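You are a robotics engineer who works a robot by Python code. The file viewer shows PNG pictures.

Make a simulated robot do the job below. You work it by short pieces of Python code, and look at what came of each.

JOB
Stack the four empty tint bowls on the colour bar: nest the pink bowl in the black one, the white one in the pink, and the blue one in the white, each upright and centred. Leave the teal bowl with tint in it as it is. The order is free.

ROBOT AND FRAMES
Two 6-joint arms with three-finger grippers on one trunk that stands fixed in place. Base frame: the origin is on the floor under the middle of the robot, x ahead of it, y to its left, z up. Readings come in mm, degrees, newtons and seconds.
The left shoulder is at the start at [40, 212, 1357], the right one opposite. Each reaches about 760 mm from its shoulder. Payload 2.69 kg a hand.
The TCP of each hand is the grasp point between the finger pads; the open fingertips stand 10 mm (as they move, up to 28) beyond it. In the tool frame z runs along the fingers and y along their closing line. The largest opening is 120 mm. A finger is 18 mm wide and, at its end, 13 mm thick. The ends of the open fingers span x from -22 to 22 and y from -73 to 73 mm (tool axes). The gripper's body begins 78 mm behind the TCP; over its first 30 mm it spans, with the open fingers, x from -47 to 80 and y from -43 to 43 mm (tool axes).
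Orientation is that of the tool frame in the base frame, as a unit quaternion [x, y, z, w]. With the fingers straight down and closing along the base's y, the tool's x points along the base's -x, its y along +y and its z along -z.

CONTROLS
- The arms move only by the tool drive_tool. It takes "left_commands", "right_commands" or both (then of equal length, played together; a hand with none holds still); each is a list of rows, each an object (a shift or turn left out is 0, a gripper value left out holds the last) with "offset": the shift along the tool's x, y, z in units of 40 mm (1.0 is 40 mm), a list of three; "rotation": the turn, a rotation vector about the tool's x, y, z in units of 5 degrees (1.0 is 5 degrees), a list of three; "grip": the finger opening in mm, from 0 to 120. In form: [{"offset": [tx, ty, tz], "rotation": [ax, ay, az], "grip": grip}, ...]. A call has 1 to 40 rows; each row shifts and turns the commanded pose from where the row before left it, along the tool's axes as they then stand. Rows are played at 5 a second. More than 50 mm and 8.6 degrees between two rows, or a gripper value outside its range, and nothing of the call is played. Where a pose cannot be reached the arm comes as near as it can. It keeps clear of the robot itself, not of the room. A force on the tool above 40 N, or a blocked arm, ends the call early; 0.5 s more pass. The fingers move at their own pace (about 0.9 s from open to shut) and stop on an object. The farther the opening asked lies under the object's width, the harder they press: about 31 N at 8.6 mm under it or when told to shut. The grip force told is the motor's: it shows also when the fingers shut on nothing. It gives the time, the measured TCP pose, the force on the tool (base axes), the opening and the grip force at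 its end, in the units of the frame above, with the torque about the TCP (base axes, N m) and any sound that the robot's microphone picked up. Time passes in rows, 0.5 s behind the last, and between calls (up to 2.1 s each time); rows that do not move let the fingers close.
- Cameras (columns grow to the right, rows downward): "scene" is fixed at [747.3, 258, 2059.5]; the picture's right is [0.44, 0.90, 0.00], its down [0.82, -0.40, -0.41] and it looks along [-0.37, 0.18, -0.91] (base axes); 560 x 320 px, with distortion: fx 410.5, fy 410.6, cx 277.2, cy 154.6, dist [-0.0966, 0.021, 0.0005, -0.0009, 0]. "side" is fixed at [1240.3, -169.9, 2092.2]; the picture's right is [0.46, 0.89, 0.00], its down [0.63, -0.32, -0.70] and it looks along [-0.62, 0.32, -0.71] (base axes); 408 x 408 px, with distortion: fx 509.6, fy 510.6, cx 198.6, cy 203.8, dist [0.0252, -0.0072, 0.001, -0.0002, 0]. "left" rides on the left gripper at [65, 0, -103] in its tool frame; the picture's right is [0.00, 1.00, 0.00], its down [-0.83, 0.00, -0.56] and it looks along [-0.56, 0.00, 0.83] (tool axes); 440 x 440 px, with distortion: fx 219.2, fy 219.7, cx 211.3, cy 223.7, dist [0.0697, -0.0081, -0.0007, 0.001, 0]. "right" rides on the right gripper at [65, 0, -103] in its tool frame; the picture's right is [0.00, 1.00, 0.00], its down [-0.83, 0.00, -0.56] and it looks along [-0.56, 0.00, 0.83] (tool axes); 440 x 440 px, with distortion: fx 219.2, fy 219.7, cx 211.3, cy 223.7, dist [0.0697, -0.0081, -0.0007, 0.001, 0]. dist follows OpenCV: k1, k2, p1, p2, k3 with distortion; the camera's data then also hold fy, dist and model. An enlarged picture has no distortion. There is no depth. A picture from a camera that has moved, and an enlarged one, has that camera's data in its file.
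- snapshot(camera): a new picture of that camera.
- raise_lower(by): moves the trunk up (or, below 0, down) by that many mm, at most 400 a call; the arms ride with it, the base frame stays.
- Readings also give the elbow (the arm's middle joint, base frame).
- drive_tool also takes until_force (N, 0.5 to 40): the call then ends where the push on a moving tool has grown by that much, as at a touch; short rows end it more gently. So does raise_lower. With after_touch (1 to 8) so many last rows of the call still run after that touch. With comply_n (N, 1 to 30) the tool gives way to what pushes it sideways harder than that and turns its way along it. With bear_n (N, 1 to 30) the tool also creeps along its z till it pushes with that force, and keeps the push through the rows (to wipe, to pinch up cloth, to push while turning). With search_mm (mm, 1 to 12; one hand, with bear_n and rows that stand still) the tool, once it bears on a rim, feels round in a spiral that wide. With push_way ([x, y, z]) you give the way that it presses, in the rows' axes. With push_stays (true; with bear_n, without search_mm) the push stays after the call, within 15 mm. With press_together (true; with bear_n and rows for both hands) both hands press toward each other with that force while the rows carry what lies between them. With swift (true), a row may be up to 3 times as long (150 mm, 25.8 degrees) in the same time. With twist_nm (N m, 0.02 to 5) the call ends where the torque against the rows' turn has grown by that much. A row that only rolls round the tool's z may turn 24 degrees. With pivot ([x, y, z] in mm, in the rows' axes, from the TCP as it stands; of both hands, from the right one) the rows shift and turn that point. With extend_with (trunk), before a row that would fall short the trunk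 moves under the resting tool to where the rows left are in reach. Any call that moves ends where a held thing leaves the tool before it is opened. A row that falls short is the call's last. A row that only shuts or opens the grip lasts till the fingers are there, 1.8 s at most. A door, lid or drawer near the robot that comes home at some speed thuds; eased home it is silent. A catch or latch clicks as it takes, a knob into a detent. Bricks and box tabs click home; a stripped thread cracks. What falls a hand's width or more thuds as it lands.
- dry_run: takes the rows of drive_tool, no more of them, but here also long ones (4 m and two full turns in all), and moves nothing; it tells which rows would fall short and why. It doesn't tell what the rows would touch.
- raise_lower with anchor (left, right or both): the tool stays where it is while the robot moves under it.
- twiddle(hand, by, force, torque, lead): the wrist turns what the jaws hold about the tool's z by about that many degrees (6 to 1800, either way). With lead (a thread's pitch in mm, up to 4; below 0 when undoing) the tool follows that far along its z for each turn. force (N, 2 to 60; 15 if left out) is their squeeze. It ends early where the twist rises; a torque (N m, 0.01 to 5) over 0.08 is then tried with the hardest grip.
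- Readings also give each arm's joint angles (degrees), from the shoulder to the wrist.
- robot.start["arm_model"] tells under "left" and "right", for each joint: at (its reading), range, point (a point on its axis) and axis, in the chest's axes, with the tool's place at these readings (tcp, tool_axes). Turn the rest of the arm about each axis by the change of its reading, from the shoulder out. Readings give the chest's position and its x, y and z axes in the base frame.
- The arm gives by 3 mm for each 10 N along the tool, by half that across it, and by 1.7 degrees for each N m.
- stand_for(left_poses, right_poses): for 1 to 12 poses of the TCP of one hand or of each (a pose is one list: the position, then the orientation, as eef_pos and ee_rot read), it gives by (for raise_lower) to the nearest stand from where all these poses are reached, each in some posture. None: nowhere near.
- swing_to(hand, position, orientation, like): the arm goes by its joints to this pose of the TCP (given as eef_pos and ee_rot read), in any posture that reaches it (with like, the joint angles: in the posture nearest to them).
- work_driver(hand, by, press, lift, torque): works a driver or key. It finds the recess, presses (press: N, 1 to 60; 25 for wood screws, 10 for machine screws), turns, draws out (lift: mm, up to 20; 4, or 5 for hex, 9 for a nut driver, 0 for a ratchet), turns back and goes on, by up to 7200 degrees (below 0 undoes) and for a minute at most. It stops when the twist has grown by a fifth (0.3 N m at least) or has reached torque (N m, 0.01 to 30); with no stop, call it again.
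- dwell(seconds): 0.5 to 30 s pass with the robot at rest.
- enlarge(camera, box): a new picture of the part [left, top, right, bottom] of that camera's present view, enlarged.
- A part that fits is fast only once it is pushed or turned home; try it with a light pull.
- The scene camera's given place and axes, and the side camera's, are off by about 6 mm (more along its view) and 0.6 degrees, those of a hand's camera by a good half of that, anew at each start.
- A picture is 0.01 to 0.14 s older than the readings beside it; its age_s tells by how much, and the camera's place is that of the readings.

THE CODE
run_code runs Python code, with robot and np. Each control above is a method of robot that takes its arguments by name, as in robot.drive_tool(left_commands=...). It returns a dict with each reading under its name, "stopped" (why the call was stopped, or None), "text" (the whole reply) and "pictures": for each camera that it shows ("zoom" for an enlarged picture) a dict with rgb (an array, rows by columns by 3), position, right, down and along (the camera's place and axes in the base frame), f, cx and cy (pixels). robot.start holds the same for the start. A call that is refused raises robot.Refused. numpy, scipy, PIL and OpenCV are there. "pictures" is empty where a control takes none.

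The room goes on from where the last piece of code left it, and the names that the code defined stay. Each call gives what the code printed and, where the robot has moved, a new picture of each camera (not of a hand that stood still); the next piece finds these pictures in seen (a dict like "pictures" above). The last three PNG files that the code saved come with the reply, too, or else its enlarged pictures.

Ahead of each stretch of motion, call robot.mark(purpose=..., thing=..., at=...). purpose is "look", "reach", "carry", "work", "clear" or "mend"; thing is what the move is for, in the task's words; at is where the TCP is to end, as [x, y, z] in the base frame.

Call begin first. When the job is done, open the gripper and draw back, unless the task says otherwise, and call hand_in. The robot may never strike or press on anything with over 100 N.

Request:
begin()

```text
The code runs in /workdir/runs/start0.
clock: 0.0
left_eef_pos: [333.2, 451.0, 1259.6]
left_ee_rot: [0.0, 1.0, 0.0, 0.001]
left_force: [-0.6, 0.6, -0.4]
left_torque: [0.01, -0.01, 0.0]
left_gripper_width: 120.2
left_grasp_force: 0.0
left_joint angles: [-9.6, 125.6, 0.0, 96.4, 124.5, -76.6, 5.4]
left_elbow: [95.4, 449.8, 1519.0]
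right_eef_pos: [552.0, -212.4, 1137.3]
right_ee_rot: [0.001, 1.0, 0.0, -0.001]
right_force: [-0.1, -0.2, 0.5]
right_torque: [-0.02, 0.01, 0.0]
right_gripper_width: 119.8
right_grasp_force: 0.1
right_joint angles: [69.6, 0.0, 0.0, 45.5, 0.0, -115.2, 0.0]
right_elbow: [328.0, -213.4, 1282.6]
trunk travel left (down, up): [-483.0, 14.0]
chest position: [0.1, 1.3, 1355.4]
chest axes: [[1.0, 0.0, -0.0002], [0.0, 1.0, -0.0002], [0.0002, 0.0002, 1.0]]
at 0 s; pictures: scene, right, left, side
```

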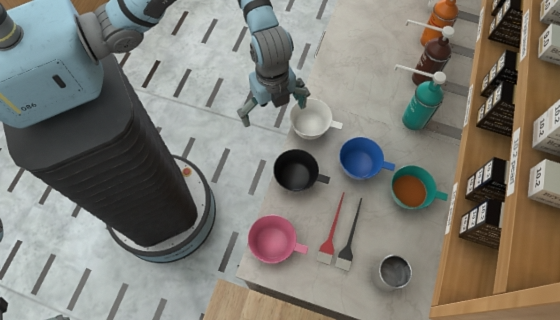

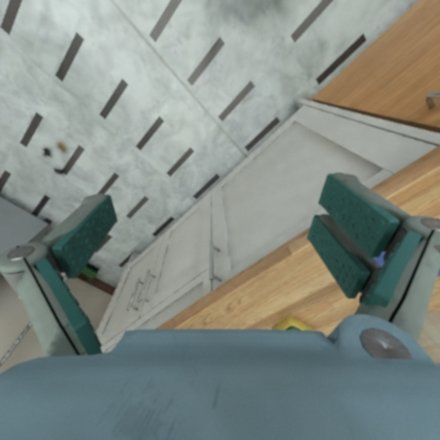

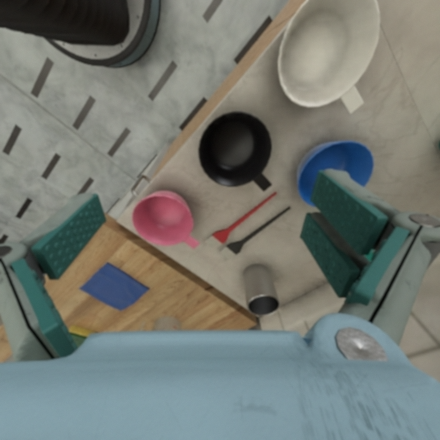

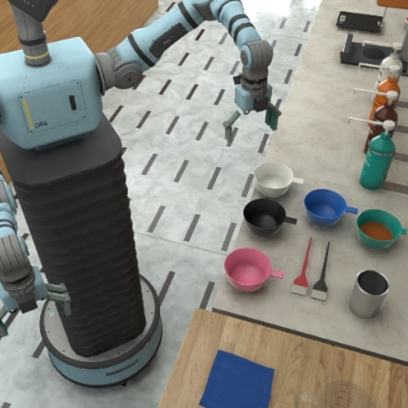

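```python
import numpy as np, cv2, pickle
from PIL import Image
print(robot.start.keys())
print(robot.start['arm_model'])
for k,p in robot.start['pictures'].items():
    print(k,{a:b for a,b in p.items() if a!='rgb'})
z1=robot.enlarge(camera='scene',box=[230,80,450,300])
z2=robot.enlarge(camera='side',box=[208,140,408,340])
z3=robot.enlarge(camera='left',box=[110,0,410,300])
for z in (z1,z2,z3):
    p=z['pictures']['zoom'];print(p['rgb'].shape,{a:b for a,b in p.items() if a!='rgb'})
```

```text
dict_keys(['stopped', 'text', 'clock', 'left_eef_pos', 'left_ee_rot', 'left_force', 'left_torque', 'left_gripper_width', 'left_grasp_force', 'left_joint angles', 'left_elbow', 'right_eef_pos', 'right_ee_rot', 'right_force', 'right_torque', 'right_gripper_width', 'right_grasp_force', 'right_joint angles', 'right_elbow', 'trunk travel left (down, up)', 'chest position', 'chest axes', 'pictures', 'arm_model'])
{'left': {'at': [-9.64, 125.6, 0.0, 96.44, 124.53, -76.64, 5.37], 'range': [[-66.0, 170.0], [-23.0, 147.0], [0.0, 0.0], [2.0, 144.0], [-164.0, 164.0], [-115.0, 115.0], [-172.0, 172.0]], 'point': [[39.7, 147.1, 0.1], [39.7, 211.8, 0.1], [48.3, 283.3, 50.6], [95.6, 450.1, 163.8], [175.4, 465.6, 161.4], [332.8, 450.8, 123.9], [332.8, 450.8, 68.9]], 'axis': [[0.0, -1.0, -0.0002], [0.9859, 0.0, -0.1673], [0.0, 0.0, 0.0], [-0.1361, 0.5822, -0.8016], [-0.9688, 0.0912, 0.2307], [-0.0937, -0.9956, 0.0], [-0.0004, 0.0, 1.0]], 'slides': [False, False, False, False, False, False, False], 'tcp': [332.9, 450.8, -96.4], 'tool_axes': [[-1.0, 0.0001, -0.0004], [0.0001, 1.0, 0.0], [0.0004, 0.0, -1.0]]}, 'right': {'at': [69.58, 0.0, 0.0, 45.55, -0.02, -115.17, -0.02], 'range': [[-66.0, 170.0], [-23.0, 147.0], [0.0, 0.0], [2.0, 144.0], [-164.0, 164.0], [-115.0, 115.0], [-172.0, 172.0]], 'point':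 [[39.7, -147.6, 0.1], [39.7, -212.3, 0.1], [122.2, -212.3, -30.6], [324.1, -212.3, -76.2], [405.1, -212.3, -68.8], [552.2, -212.3, 0.2], [552.1, -212.3, -54.8]], 'axis': [[0.0, -1.0, -0.0002], [-0.3487, 0.0002, -0.9372], [0.0, 0.0, 0.0], [0.0001, -1.0, -0.0002], [0.9053, 0.0, 0.4248], [-0.0001, -1.0, 0.0001], [-0.0005, -0.0001, -1.0]], 'slides': [False, False, False, False, False, False, False], 'tcp': [552.1, -212.3, -220.2], 'tool_axes': [[-1.0, -0.0003, 0.0005], [-0.0003, 1.0, -0.0001], [-0.0005, -0.0001, -1.0]]}}
scene {'position': array([ 747.3,  258. , 2059.5]), 'right': array([0.4417, 0.8971, 0.    ]), 'down': array([ 0.8177, -0.4026, -0.4114]), 'along': array([-0.3691,  0.1817, -0.9115]), 'f': 410.5, 'cx': 277.2, 'cy': 154.6, 'fy': 410.6, 'dist': array([-0.0966,  0.021 ,  0.0005, -0.0009,  0.    ]), 'model': 'radial', 'age_s': 0.088}
right {'position': array([ 488.3, -210.3, 1240. ]), 'right': array([-0.0057,  1.    , -0.0021]), 'down': array([0.8324, 0.0059, 0.5542]), 'along': array([ 0.5542,  0.0014, -0.8324]), 'f': 219.2, 'cx': 211.3, 'cy': 223.7, 'fy': 219.7, 'dist': array([ 0.0697, -0.0081, -0.0007,  0.001 ,  0.    ]), 'model': 'radial', 'age_s': 0.022}
left {'position': array([ 268.2,  450.3, 1364.5]), 'right': array([ 0.0054,  1.    , -0.001 ]), 'down': array([ 0.8312, -0.0039,  0.5558]), 'along': array([ 0.5558, -0.0038, -0.8312]), 'f': 219.2, 'cx': 211.3, 'cy': 223.7, 'fy': 219.7, 'dist': array([ 0.0697, -0.0081, -0.0007,  0.001 ,  0.    ]), 'model': 'radial', 'age_s': 0.028}
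side {'position': array([1240.3, -169.9, 2092.2]), 'right': array([0.4552, 0.8904, 0.    ]), 'down': array([ 0.6347, -0.3245, -0.7014]), 'along': array([-0.6245,  0.3193, -0.7128]), 'f': 509.6, 'cx': 198.6, 'cy': 203.8, 'fy': 510.6, 'dist': array([ 0.0252, -0.0072,  0.001 , -0.0002,  0.    ]), 'model': 'radial', 'age_s': 0.075}
(318, 560, 3) {'position': array([ 747.3,  258. , 2059.5]), 'right': array([0.4417, 0.8971, 0.    ]), 'down': array([ 0.8177, -0.4026, -0.4114]), 'along': array([-0.3691,  0.1817, -0.9115]), 'f': 578.0, 'cx': 188.1, 'cy': 107.3, 'age_s': 0.088}
(408, 408, 3) {'position': array([1240.3, -169.9, 2092.2]), 'right': array([0.4552, 0.8904, 0.    ]), 'down': array([ 0.6347, -0.3245, -0.7014]), 'along': array([-0.6245,  0.3193, -0.7128]), 'f': 1043.4, 'cx': -19.3, 'cy': 130.3, 'age_s': 0.075}
(440, 440, 3) {'position': array([ 268.2,  450.3, 1364.5]), 'right': array([ 0.0054,  1.    , -0.001 ]), 'down': array([ 0.8312, -0.0039,  0.5558]), 'along': array([ 0.5558, -0.0038, -0.8312]), 'f': 335.3, 'cx': 151.9, 'cy': 323.0, 'age_s': 0.028}
at 0 s; pictures: 002_zoom.png, 003_zoom.png, 004_zoom.png
```

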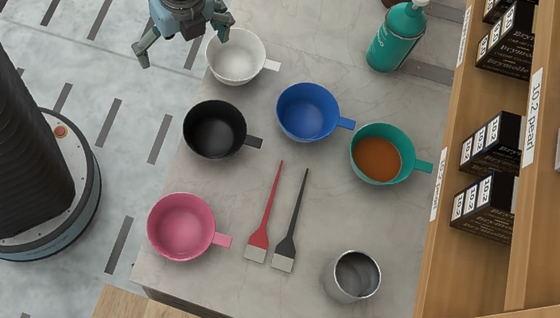

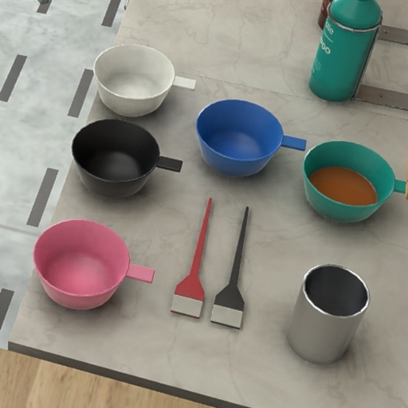

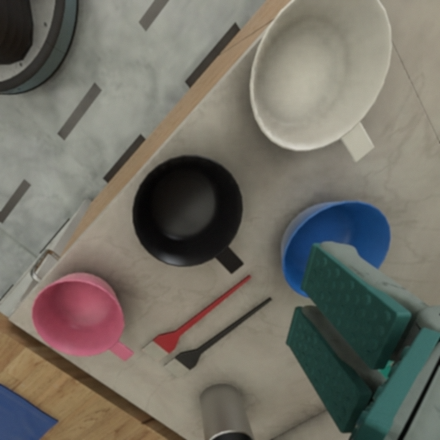

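```python
Z={}
boxes={'scene':{'pink':(277,240),'black':(300,171),'white':(315,119),'blue':(365,159)},
       'side':{'pink':(253,270),'black':(269,217),'white':(278,180),'blue':(330,208)}}
for cam in boxes:
    for n,(u,v) in boxes[cam].items():
        if cam=='scene': b=[u-56,v-32,u+56,v+32]
        else: b=[u-36,v-36,u+36,v+36]
        Z[cam,n]=robot.enlarge(camera=cam,box=b)['pictures']['zoom']
for n,b in {'pink':[122,178,208,264],'black':[188,103,284,199],'white':[265,0,395,130],'blue':[285,125,385,225]}.items():
    Z['left',n]=robot.enlarge(camera='left',box=b)['pictures']['zoom']
names=['pink','black','white','blue']
for cam in ['scene','side','left']:
    ims=[Z[cam,n]['rgb'] for n in names]
    Image.fromarray(np.vstack([np.hstack(ims[:2]),np.hstack(ims[2:])])).save(f'm_{cam}.png')
```

```text
at 0 s; pictures: m_scene.png, m_side.png, m_left.png
```

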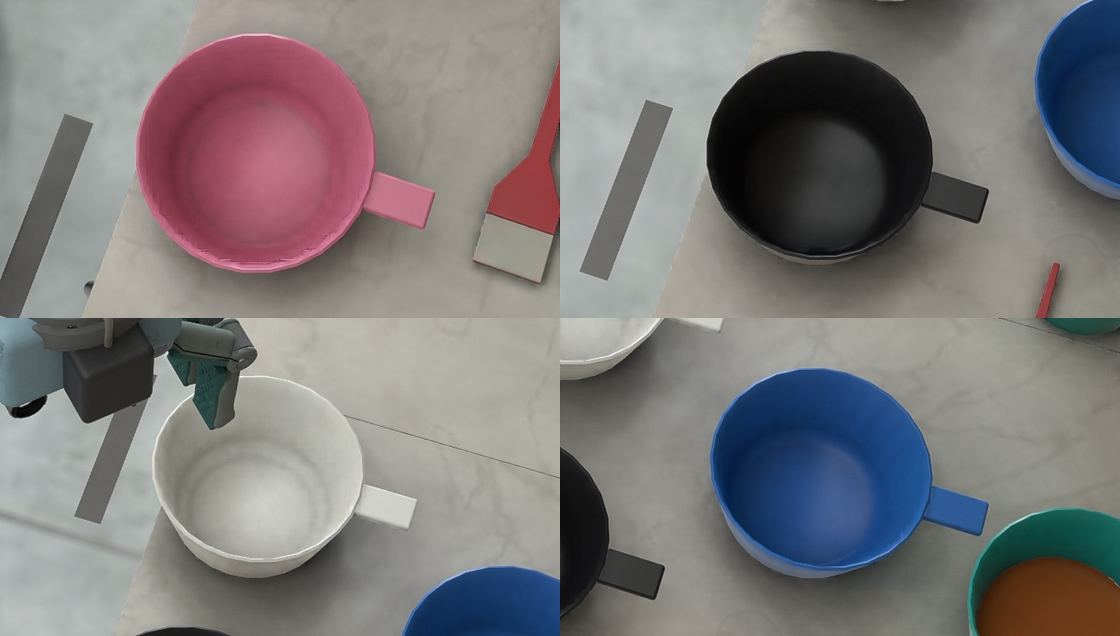

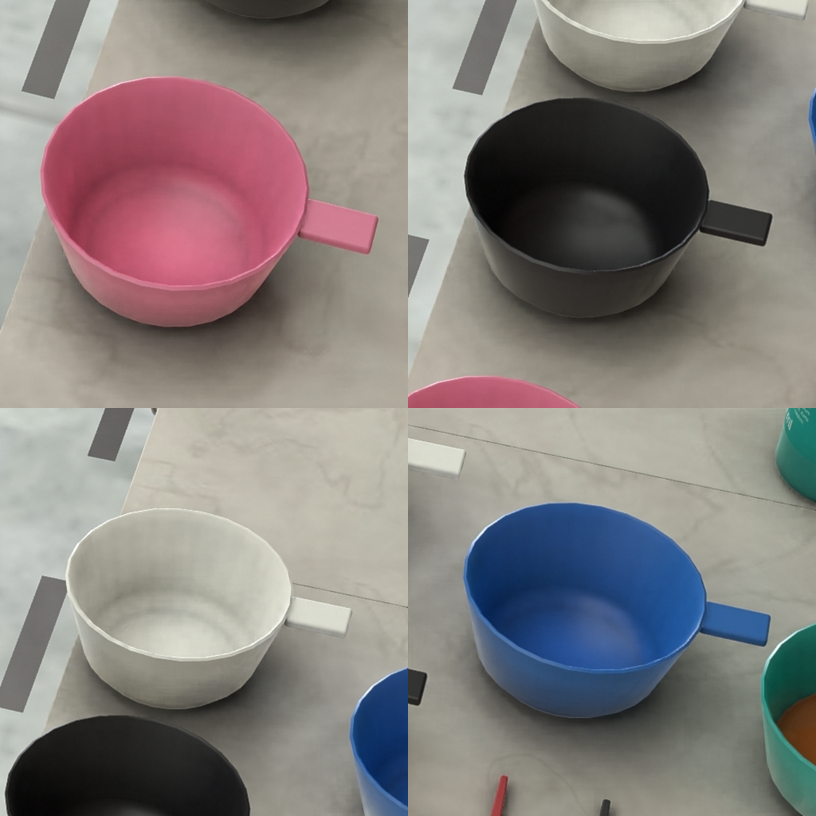

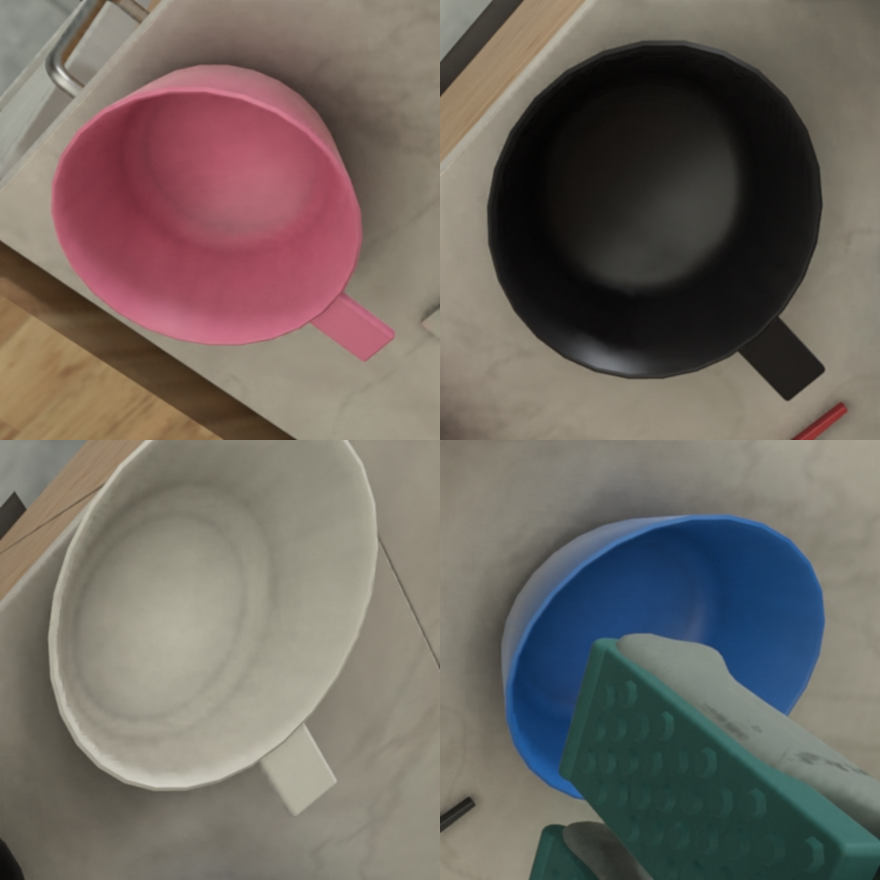

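```python
from scipy.optimize import least_squares
from scipy.spatial.transform import Rotation as Rot
from scipy.ndimage import map_coordinates, gaussian_filter
def ray(p,uv):
    uv=np.atleast_2d(np.array(uv,float))
    if 'dist' in p:
        K=np.array([[p['f'],0,p['cx']],[0,p['fy'],p['cy']],[0,0,1]])
        xy=cv2.undistortPoints(uv.reshape(-1,1,2),K,np.array(p['dist'])).reshape(-1,2)
    else: xy=(uv-[p['cx'],p['cy']])/p['f']
    d=xy[:,:1]*p['right']+xy[:,1:]*p['down']+p['along']
    return d/np.linalg.norm(d,axis=1,keepdims=True)
def proj(p,X):
    X=np.atleast_2d(np.array(X,float))-p['position']
    c=np.stack([X@p['right'],X@p['down'],X@p['along']],1)
    if 'dist' in p:
        K=np.array([[p['f'],0,p['cx']],[0,p['fy'],p['cy']],[0,0,1]])
        return cv2.projectPoints(c,np.zeros(3),np.zeros(3),K,np.array(p['dist']))[0].reshape(-1,2)
    return c[:,:2]/c[:,2:]*p['f']+[p['cx'],p['cy']]
def onz(p,uv,z):
    d=ray(p,uv);return p['position']+d*((z-p['position'][2])/d[:,2:])
def tri(obs):
    A=np.zeros((3,3));b=np.zeros(3)
    for p,uv in obs:
        d=ray(p,uv)[0];M=np.eye(3)-np.outer(d,d);A+=M;b+=M@p['position']
    X=np.linalg.solve(A,b)
    return X,[round(float(np.linalg.norm(np.cross(X-p['position'],ray(p,uv)[0]))),1) for p,uv in obs]
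off={'scene':{'pink':(0,0),'black':(560,0),'white':(0,318),'blue':(560,318)},
     'side':{'pink':(0,0),'black':(408,0),'white':(0,408),'blue':(408,408)},
     'left':{'pink':(0,0),'black':(440,0),'white':(0,440),'blue':(440,440)}}
rim={('scene','pink'):[(137,155),(255,33),(375,155),(255,273),(168,72),(345,74),(340,238),(170,236)],
('scene','black'):[(707,152),(820,50),(933,155),(820,257),(738,82),(903,83),(900,228),(740,226)],
('scene','white'):[(152,465),(260,376),(364,470),(260,561),(335,403),(332,535),(184,535)],
('scene','blue'):[(711,462),(820,368),(932,478),(822,568),(743,395),(900,399),(898,542),(745,538)],
('side','pink'):[(41,180),(165,76),(309,190),(180,290),(80,104),(265,107),(270,265),(80,255)],
('side','black'):[(465,180),(580,97),(709,192),(590,272),(500,121),(672,125),(670,249),(500,243)],
('side','white'):[(66,578),(170,508),(293,590),(185,661),(100,529),(258,531),(260,640),(100,636)],
('side','blue'):[(464,575),(570,502),(707,600),(595,673),(497,521),(670,535),(675,654),(500,639)],
('left','pink'):[(52,205),(180,88),(361,240),(220,345),(90,120),(310,137),(320,315),(105,298)],
('left','black'):[(488,220),(665,41),(822,200),(640,379),(535,100),(775,85),(770,325),(530,328)],
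('left','white'):[(49,635),(165,790),(378,530),(120,465),(300,727),(350,650),(80,745)],
('left','blue'):[(506,700),(700,515),(824,610),(540,775),(790,545),(600,553),(800,690)]}
rim={k:np.array(v,float)-off[k[0]][k[1]] for k,v in rim.items()}
def fitc(P):
    A=np.c_[2*P[:,:2],np.ones(len(P))];s=np.linalg.lstsq(A,(P[:,:2]**2).sum(1),rcond=None)[0]
    r=np.sqrt(s[2]+s[0]**2+s[1]**2);return s[0],s[1],r,np.std(np.linalg.norm(P[:,:2]-s[:2],axis=1))
np.set_printoptions(precision=1,suppress=True)
for n in names:
    def res(q):
        return np.concatenate([np.linalg.norm(onz(Z[c,n],rim[c,n],q[2])[:,:2]-q[:2],axis=1)-q[3] for c in off])
    s=least_squares(res,[450,400,950,65]);print(n,s.x,np.std(s.fun))
    for c in off: print('   ',c,np.array(fitc(onz(Z[c,n],rim[c,n],s.x[2]))))
hc={'pink':[[(435,191),(378,215),(395,334)],[(424,228),(370,249),(365,361)]],
'black':[[(989,188),(772,213),(825,370)],[(980,221),(767,240),(787,402)]],
'white':[[(417,498),(351,607),(336,782)],[(409,527),(346,632),(295,815)]],
'blue':[[(989,502),(770,615)],[(981,533),(766,641)]]}
for n in names:
    for c3 in hc[n]:
        print(n,tri([(Z[c,n],np.array(uv)-off[c][n]) for c,uv in zip(['scene','side','left'],c3)]))
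```

```text
pink [526.8 348.2 968.4  65.1] 4.509085721879186
    scene [520.5 354.5  65.3   0.3]
    side [530.8 345.8  65.5   0.4]
    left [528.8 344.2  64.1   0.8]
black [379.1 495.7 969.5  64.8] 5.318809464526531
    scene [372.  503.5  65.1   0.4]
    side [382.8 493.1  64.7   1.3]
    left [382.1 490.7  64.2   0.1]
white [242.4 617.4 963.8  66.1] 6.242459030613995
    scene [234.3 625.3  66.2   0.9]
    side [245.  616.5  65.6   1.6]
    left [249.9 610.5  65.1   0.3]
blue [427.6 686.2 966.3  64.8] 6.365450310121828
    scene [420.2 695.3  65.4   1.3]
    side [430.3 684.9  65.6   0.7]
    left [431.4 678.8  63.9   0.6]
pink (array([587.4, 425.7, 966.2]), [7.6, 4.5, 5.0])
pink (array([602.6, 411.1, 966.5]), [7.7, 4.7, 4.8])
black (array([441.2, 572.1, 968.5]), [9.6, 4.3, 6.5])
black (array([456.2, 558. , 968.6]), [9.1, 4.2, 6.5])
white (array([307.9, 691.4, 968.4]), [10.8, 2.9, 8.4])
white (array([322.1, 678. , 966.5]), [10.5, 3.0, 8.0])
blue (array([476.8, 783.5, 939.2]), [1.2, 1.2])
blue (array([492. , 767.8, 940.1]), [1.0, 1.0])
at 0 s; pictures: none, as the robot has not moved
```

```python
Z['scene','g']=robot.enlarge(camera='scene',box=[222,70,334,134])['pictures']['zoom']
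Z['side','g']=robot.enlarge(camera='side',box=[215,78,289,152])['pictures']['zoom']
Z['side','gr']=robot.enlarge(camera='side',box=[0,265,80,345])['pictures']['zoom']
Z['left','f1']=robot.enlarge(camera='left',box=[0,175,125,300])['pictures']['zoom']
Z['left','f2']=robot.enlarge(camera='left',box=[280,160,425,305])['pictures']['zoom']
def up(a,k=2): return cv2.resize(a,None,fx=k,fy=k,interpolation=cv2.INTER_CUBIC)
Image.fromarray(up(Z['scene','g']['rgb'])).save('a.png')
Image.fromarray(up(np.hstack([Z['side','g']['rgb'],Z['side','gr']['rgb']]))).save('b.png')
Image.fromarray(up(np.hstack([Z['left','f1']['rgb'],Z['left','f2']['rgb']]))).save('c.png')
```

```text
at 0 s; pictures: a.png, b.png, c.png
```

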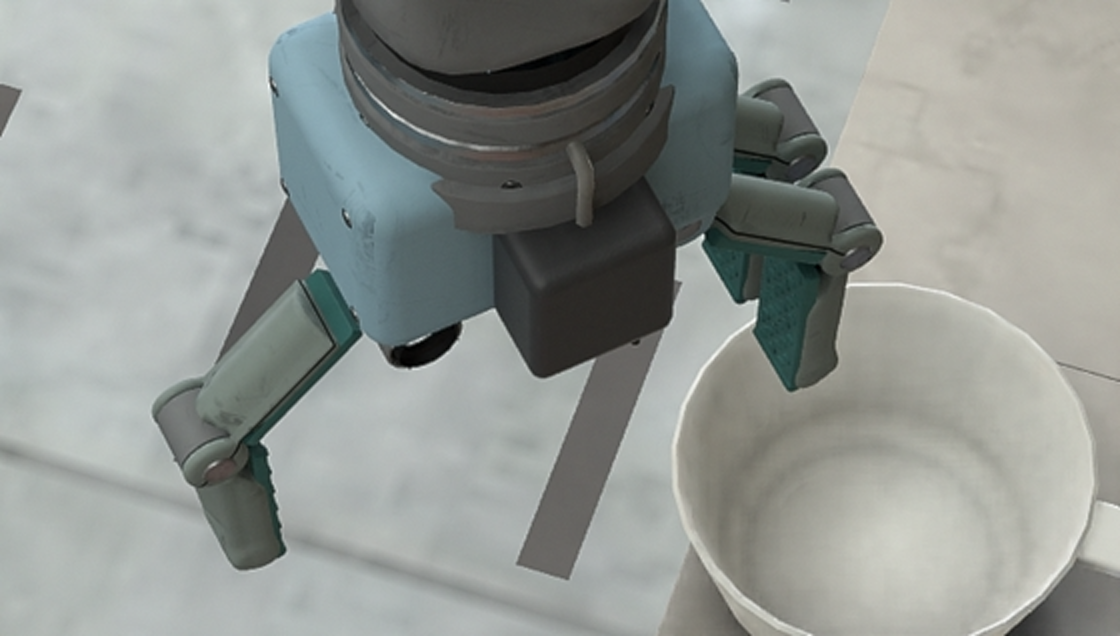

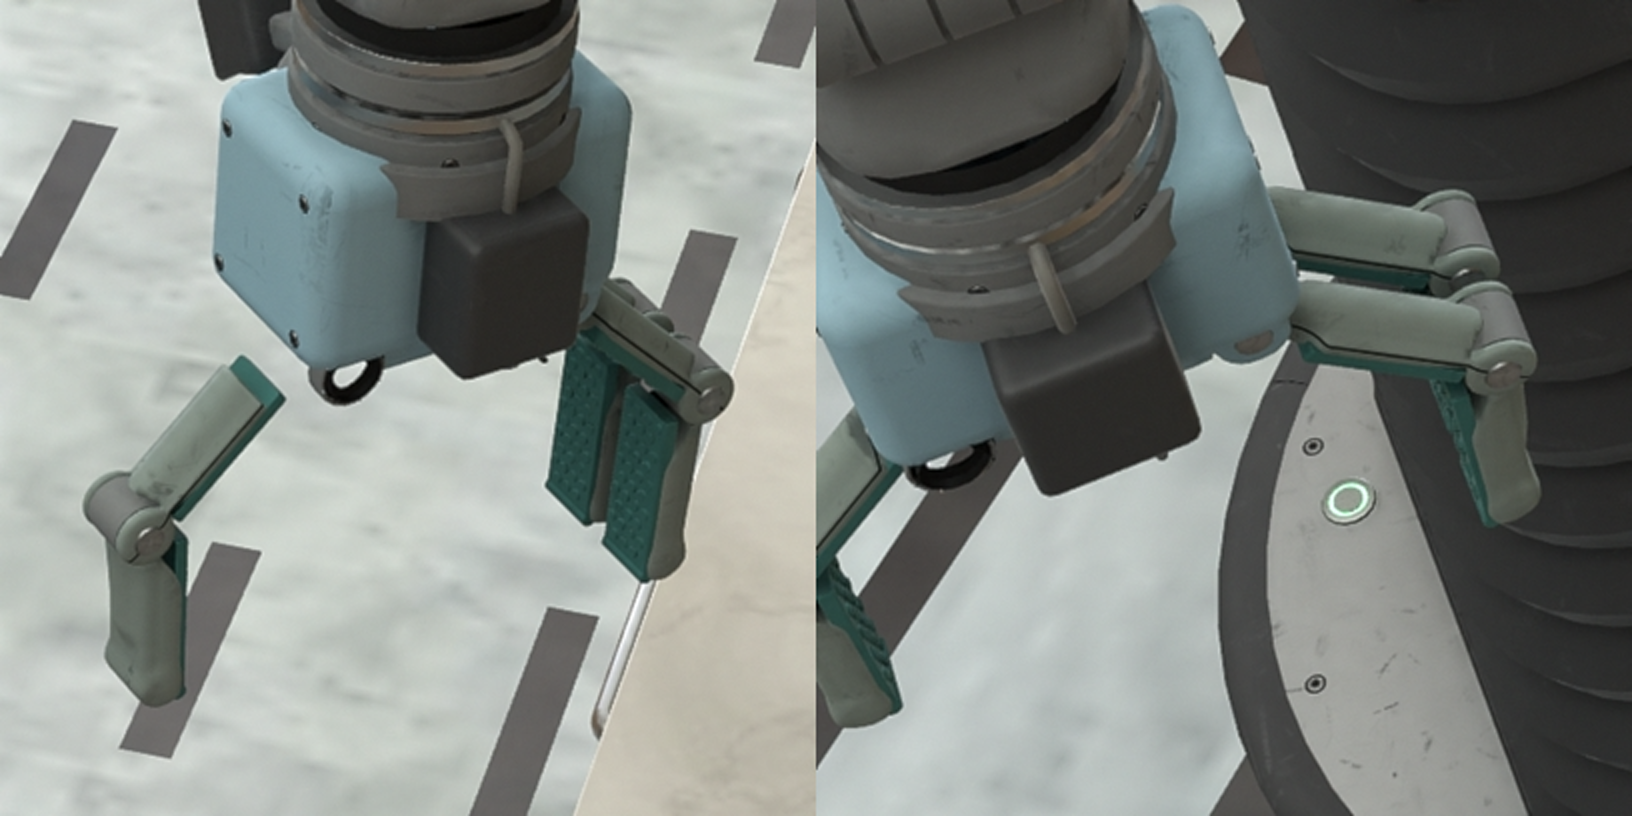

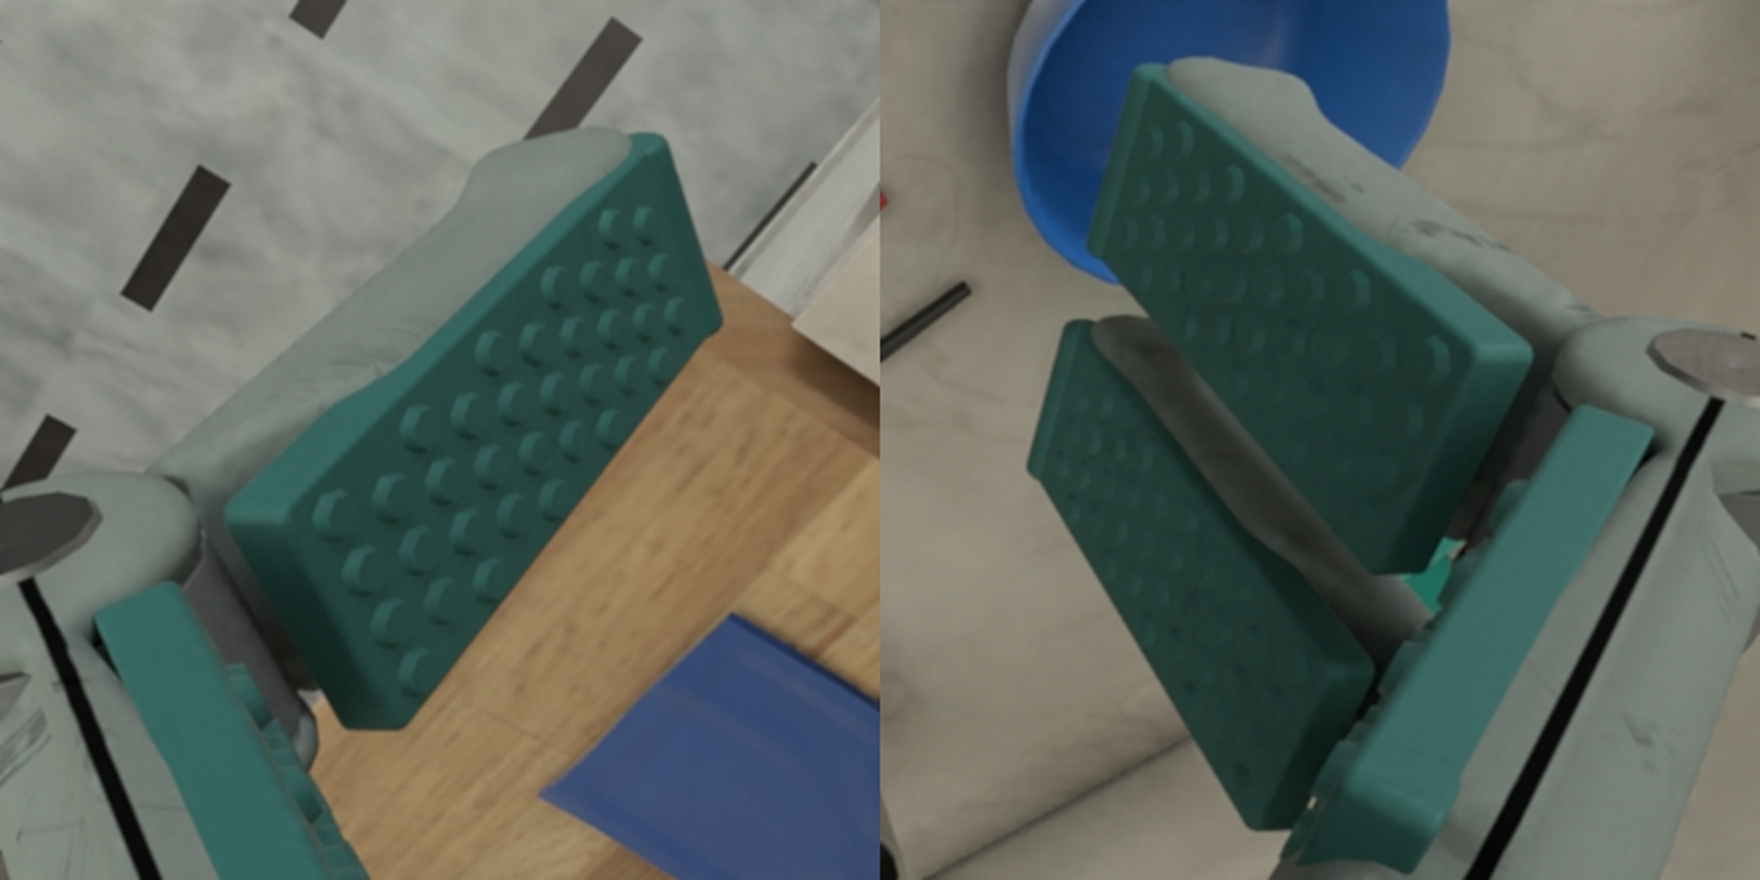

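```python
S=robot.start
def pose(r,h='left'): return np.array(r[h+'_eef_pos'],float),Rot.from_quat(r[h+'_ee_rot'])
pL,RL=pose(S);pR,RR=pose(S,'right')
def h2(uv,o=0): return (np.array(uv,float)-[o,0]+0.5)/2-0.5
LM=[(('left','f1'),h2((664,138)),pL+RL.apply([9,-60,10])),(('left','f1'),h2((723,325)),pL+RL.apply([-9,-60,10]))]
for uv,x in [((1135,68),22),((1087,248),4),((1064,323),-4),((1028,468),-22)]: LM.append((('left','f2'),h2(uv,880),pL+RL.apply([x,60,10])))
for uv,t in [((644,582),(-22,60,10)),((603,541),(-4,60,10)),((586,525),(4,60,10)),((546,487),(22,60,10)),((184,696),(-9,-60,10))]: LM.append((('side','g'),h2(uv),pL+RL.apply(t)))
for uv,t in [((792,391),(-22,60,10)),((753,333),(-4,60,10)),((738,303),(4,60,10)),((702,245),(22,60,10)),((285,553),(-9,-60,10))]: LM.append((('scene','g'),h2(uv),pL+RL.apply(t)))
for uv,t in [((1488,527),(-22,60,10)),((901,710),(-9,-60,10))]: LM.append((('side','gr'),h2(uv,816),pR+RR.apply(t)))
for k,uv,X in LM:
    p=Z[k];print(k,(proj(p,X)[0]-uv)/p['f']*((X-p['position'])@p['along']))
def corr(p,q):
    R=Rot.from_rotvec(np.radians(q[3:6]));o=dict(p);o['position']=p['position']+q[:3]
    for a in('right','down','along'):o[a]=R.apply(p[a])
    return o
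cams=['scene','side','left']
def resBA(x):
    Q=dict(zip(cams,x[:18].reshape(3,6)));zr,r=x[18:20];C=dict(zip(names,x[20:28].reshape(4,2)));H=x[28:].reshape(4,2,3)
    out=[]
    for c in cams:
        k=1 if c!='left' else .55
        out+=list(Q[c][:3]/(5*k))+list(Q[c][3:]/(0.45*k))
        for i,n in enumerate(names):
            p=corr(Z[c,n],Q[c])
            out+=list((np.linalg.norm(onz(p,rim[c,n],zr)[:,:2]-C[n],axis=1)-r)/0.8)
            for j in range(2):
                if cams.index(c)<len(hc[n][j]): out+=list((proj(p,H[i,j])[0]-(np.array(hc[n][j][cams.index(c)])-off[c][n]))/2)
    for k,uv,X in LM:
        p=corr(Z[k],Q[k[0]]);out+=list((proj(p,X)[0]-uv)/p['f']*((X-p['position'])@p['along'])/1.2)
    return np.array(out)
x0=np.r_[np.zeros(18),967,65,527,348,379,496,242,617,428,686,np.array([[587,425,966],[602,411,966],[441,572,968],[456,558,968],[308,691,968],[322,678,966],[490,760,966],[505,745,966]]).ravel()]
s=least_squares(resBA,x0,loss='soft_l1');x=s.x
np.set_printoptions(precision=2,suppress=True)
print(x[:18].reshape(3,6),x[18:20],x[20:28].reshape(4,2),x[28:].reshape(8,3),np.std(s.fun),sep='\n')
print(np.sqrt(np.diag(np.linalg.inv(s.jac.T@s.jac)))[18:28])
Q=dict(zip(cams,x[:18].reshape(3,6)));zr,rr=x[18:20];C=dict(zip(names,x[20:28].reshape(4,2)))
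```

```text
('left', 'f1') [ 5.9 -0.5]
('left', 'f1') [ 5.9 -0.5]
('left', 'f2') [ 4.  -0.2]
('left', 'f2') [ 3.9 -0.1]
('left', 'f2') [ 4.2 -0.4]
('left', 'f2') [ 3.9 -0.3]
('side', 'g') [2.3 4.1]
('side', 'g') [2.6 4.4]
('side', 'g') [2.4 4. ]
('side', 'g') [2.6 3.8]
('side', 'g') [3.7 3.3]
('scene', 'g') [-1.3 13.7]
('scene', 'g') [-0.6 13.2]
('scene', 'g') [-0.8 14. ]
('scene', 'g') [-0.7 13.7]
('scene', 'g') [ 0.6 13. ]
('side', 'gr') [0.2 4.3]
('side', 'gr') [0.7 3.6]
[[ 3.15  0.92 -2.79 -0.44 -0.46 -0.01]
 [ 4.6   2.64  0.96 -0.2  -0.02 -0.02]
 [ 0.16  4.38 -0.93  0.05  0.03 -0.02]]
[961.55  65.29]
[[532.36 347.24]
 [383.87 496.03]
 [249.96 615.55]
 [433.71 685.97]]
[[594.32 425.   958.72]
 [609.64 410.27 959.29]
 [446.61 572.84 959.63]
 [461.72 558.62 959.73]
 [312.55 692.06 960.72]
 [326.66 678.93 958.43]
 [496.11 763.75 958.31]
 [510.81 748.67 958.89]]
0.8342563210367716
[1.2  0.16 0.85 0.83 0.89 0.83 1.12 1.05 0.97 1.16]
at 0 s; pictures: none, as the robot has not moved
```

```python
P=lambda c,n:corr(Z[c,n],Q[c])
# red brush tip, and brush corners
print(tri([(P('scene','black'),np.array((1057,264))-off['scene']['black']),(P('side','blue'),np.array((505,777))-off['side']['blue']),(P('left','black'),np.array((845,406))-off['left']['black'])]))
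print(tri([(P('side','blue'),np.array((606,800))-off['side']['blue']),(P('left','blue'),np.array((473,802))-off['left']['blue']),(P('scene','blue'),np.array((839,622))-off['scene']['blue'])]))
def crop(c,n,k=3):
    a=Z[c,n]['rgb'].astype(float);a=np.clip((a/255)**0.8*255,0,255).astype(np.uint8);return up(a,k)
Image.fromarray(crop('side','white')).save('a.png')
Image.fromarray(crop('side','pink')).save('b.png')
Image.fromarray(crop('left','pink')).save('c.png')
```

```text
(array([490.84, 601.95, 903.93]), [0.4, 0.3, 0.2])
(array([522.5 , 647.37, 908.63]), [9.8, 9.9, 18.5])
at 0 s; pictures: a.png, b.png, c.png
```

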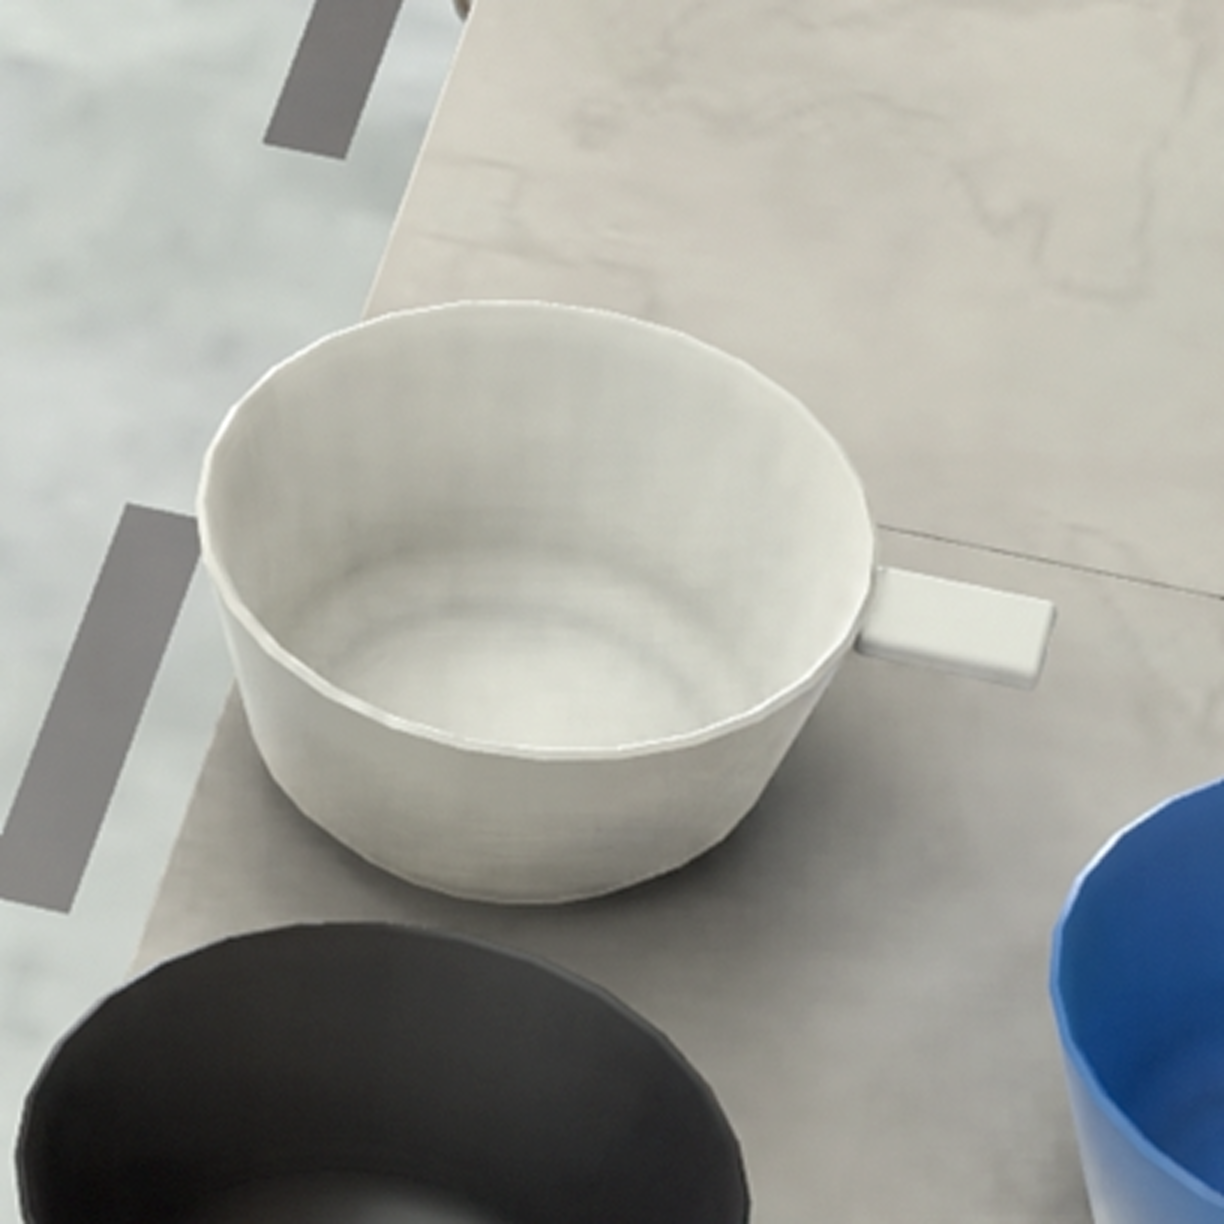

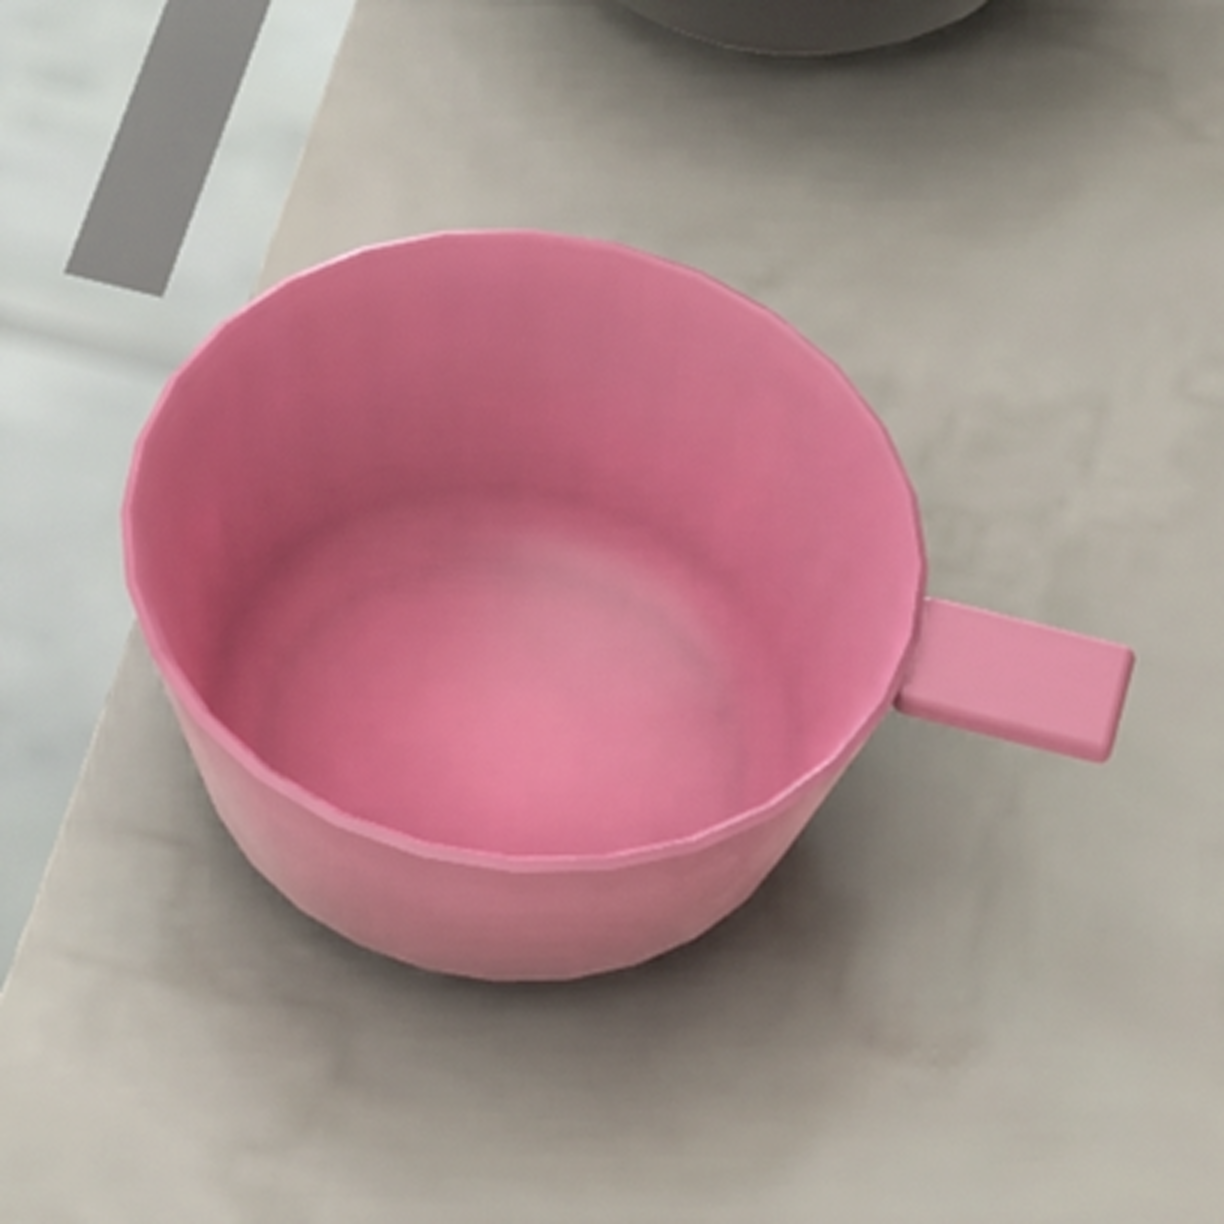

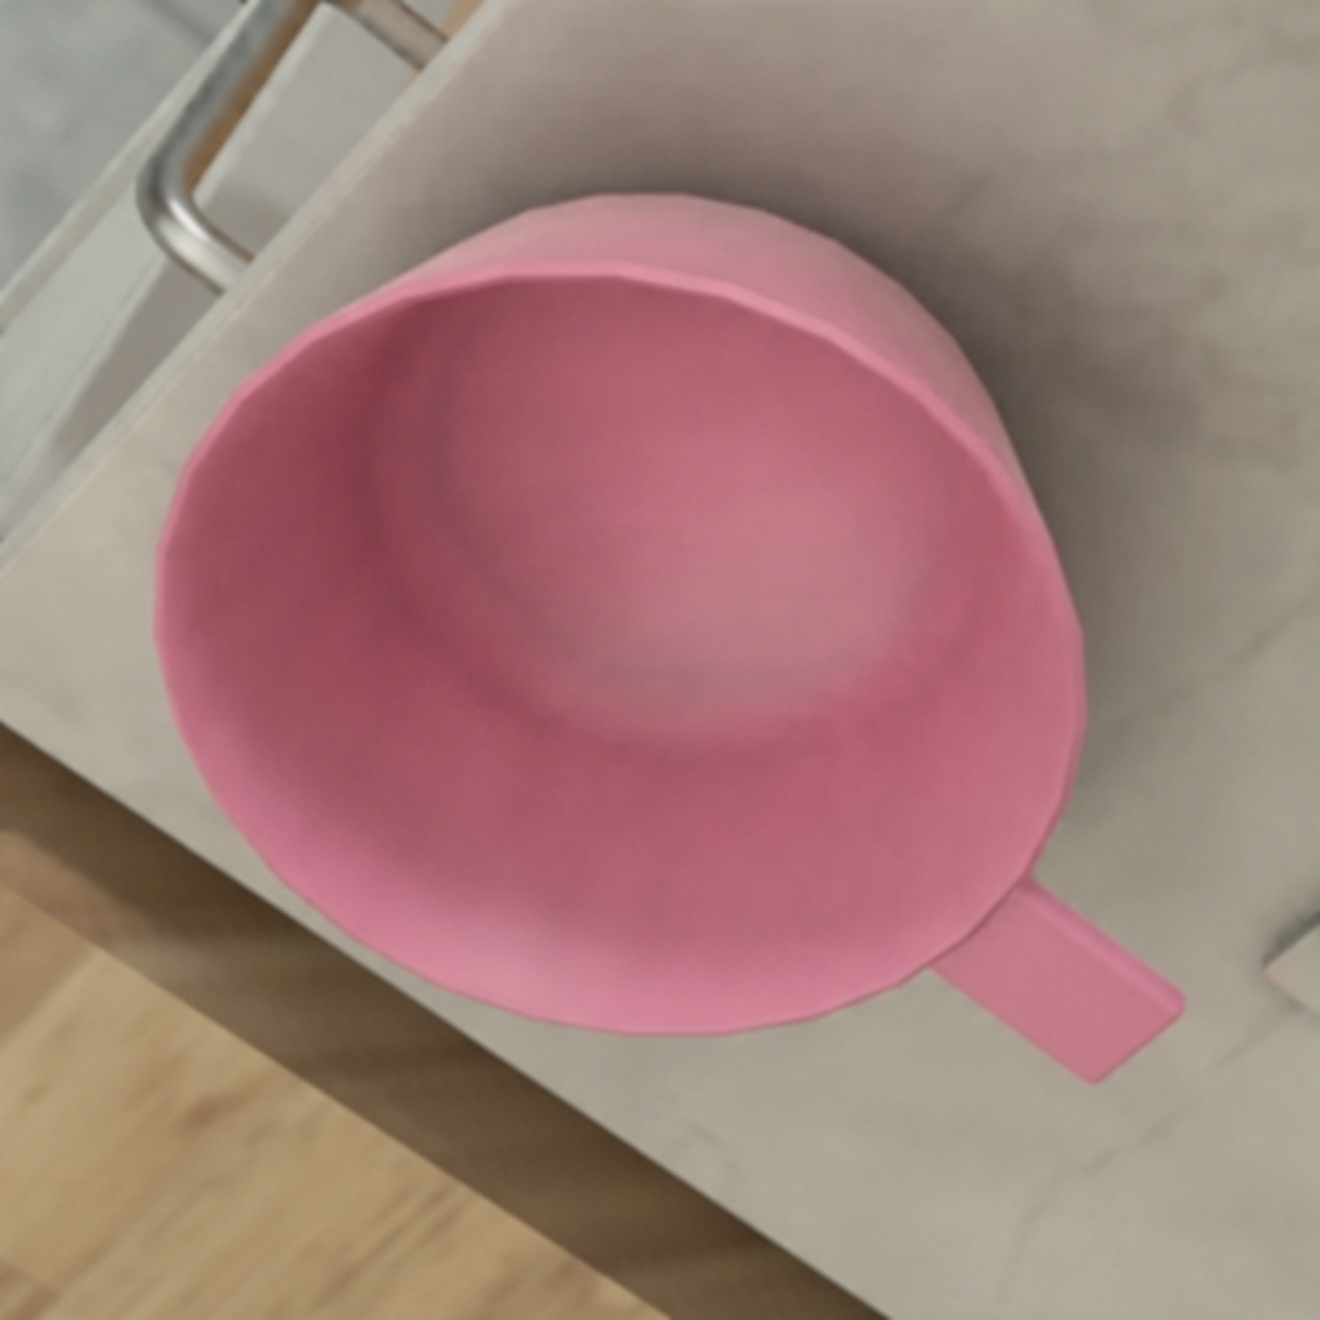

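```python
h3=lambda a:(np.array(a,float)+.5)/3-.5
low={('side','white'):[(272,775),(311,821),(368,861),(430,888),(530,904),(610,894),(675,869),(724,838),(757,795)],
('side','pink'):[(220,820),(252,868),(300,912),(362,949),(430,971),(530,981),(635,965),(696,937),(743,900)],
('left','pink'):[(535,211),(605,195),(683,195),(760,212),(835,242),(897,285),(950,337)]}
for k,v in low.items():
    s=least_squares(lambda q:np.linalg.norm(onz(P(*k),h3(v),q[0])[:,:2]-C[k[1]],axis=1)-q[1],[915,50]);print(k,s.x,np.std(s.fun))
s=least_squares(lambda q:np.concatenate([np.linalg.norm(onz(P(*k),h3(v),q[0])[:,:2]-C[k[1]],axis=1)-q[1] for k,v in low.items()]),[915,50]);print(s.x,np.std(s.fun),np.degrees(np.arctan((rr-s.x[1])/(zr-s.x[0]))))
for k,v in {('left','pink'):[(615,261),(615,276),(155,630),(167,630)],('side','pink'):[(530,857),(530,872),(122,520),(133,520)],('side','white'):[(196,505),(206,505),(560,748),(560,759)]}.items():
    print(k,np.linalg.norm(onz(P(*k),h3(v),zr)[:,:2]-C[k[1]],axis=1))
H=x[28:].reshape(4,2,3)
for i,n in enumerate(names):
    d=H[i].mean(0)[:2]-C[n];print(n,np.linalg.norm(d),np.degrees(np.arctan2(d[1],d[0])))
ps=corr(S['pictures']['scene'],Q['scene']);pd=corr(S['pictures']['side'],Q['side'])
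print('teal',onz(ps,(413,187),zr),'cup',tri([(ps,(396,271)),(pd,(373,282))]))
print('teal pump',tri([(ps,(440,76)),(pd,(390,124))]),'nozzle',tri([(ps,(396,66)),(pd,(349,119))]))
print('edge',onz(ps,[(237,277),(330,0),(431,316)],900))
```

```text
('side', 'white') [908.33  50.33] 0.3226840281294012
('side', 'pink') [911.73  52.08] 0.4957797511992407
('left', 'pink') [910.8   51.54] 0.15578582736662755
[908.89  50.65] 0.44170535753959855 15.53307853802525
('left', 'pink') [66.18 63.98 65.76 64.08]
('side', 'pink') [62.72 65.61 65.89 64.09]
('side', 'white') [65.99 64.06 62.73 65.73]
pink 99.00536897177243 45.31427951302546
black 98.99483657469253 44.7539486261616
white 98.70558983050785 45.12880188976636
blue 98.99448010473708 45.200012012041434
teal [[579.33 769.8  961.55]] cup (array([ 755.11,  584.73, 1010.72]), [0.2, 0.2])
teal pump (array([ 376.  ,  933.93, 1140.54]), [1.1, 1.1]) nozzle (array([ 293.74,  844.18, 1136.41]), [0.6, 0.6])
edge [[ 573.61  218.84  900.  ]
 [-187.07  937.56  900.  ]
 [ 901.31  641.18  900.  ]]
at 0 s; pictures: none, as the robot has not moved
```

```python
from scipy.spatial.transform import Slerp
from scipy.interpolate import CubicSpline
TILT=np.radians(15.7)
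def frame(az=45):
    u=np.array([np.cos(np.radians(az)),np.sin(np.radians(az)),0]);zz=np.array([0,0,1.])
    tz=np.sin(TILT)*u-np.cos(TILT)*zz;ty=np.cos(TILT)*u+np.sin(TILT)*zz
    return u,Rot.from_matrix(np.c_[np.cross(ty,tz),ty,tz])
U,RG=frame();TZ=RG.apply([0,0,1])
def gpos(c,z,d=12.5,tip=26,rm=62.4): return np.r_[c,z]-U*rm+TZ*(d-tip)
G={n:gpos(C[n],zr) for n in names};print(G)
poses=[list(G[n]+[0,0,dz])+list(RG.as_quat()) for n in names for dz in (0,110)]
print(robot.stand_for(left_poses=poses)['text'])
def rows_from(p0,R0,ps_,Rs,gs=None):
    rows=[]
    for i,(p,R) in enumerate(zip(ps_,Rs)):
        r={'offset':[float(a) for a in R0.inv().apply(p-p0)/40],'rotation':[float(a) for a in np.degrees((R0.inv()*R).as_rotvec())/5]}
        if gs is not None and gs[i] is not None: r['grip']=float(gs[i])
        rows.append(r);p0,R0=p,R
    return rows
seq=[G['pink']-TZ*50,G['pink'],G['pink']+[0,0,85],G['black']+[0,0,85],G['black']+[0,0,12],G['black']+[0,0,60],G['white']+[0,0,50],G['white'],G['white']+[0,0,95],G['black']+[0,0,95],G['blue']+[0,0,60],G['blue'],G['blue']+[0,0,105],G['black']+[0,0,105]]
print(robot.dry_run(left_commands=rows_from(pL,RL,seq,[RG]*len(seq)))['text'])
# finger linkage
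for nm,a,b in [('knuckle',(222,470),(151,541)),('pivot',(425,345),(352,378)),('knuckle2',(858,258),(712,402))]:
    X,e=tri([(P('scene','g'),h2(a)),(P('side','g'),h2(b))]);print(nm,RL.inv().apply(X-pL),e)
```

```text
{'pink': array([485.65, 300.54, 974.55]), 'black': array([337.16, 449.32, 974.55]), 'white': array([203.26, 568.84, 974.55]), 'blue': array([387.  , 639.26, 974.55])}
by: None
left hand would fall short: row 1, 2, 3, 4, 7, 8, 9, 10 (row 1: joint 2 at its end (1 is at the shoulder); short by 172.0 mm and 25.0 degrees; another posture of the arm reaches the last pose; with extend_with the robot looks for a place from which the rows are in reach)
knuckle [ -9.97 -72.85 -40.19] [0.2, 0.2]
pivot [-23.72 -29.98 -80.48] [0.2, 0.2]
knuckle2 [-23.3   73.24 -39.65] [0.2, 0.2]
at 0 s; pictures: scene, side
```

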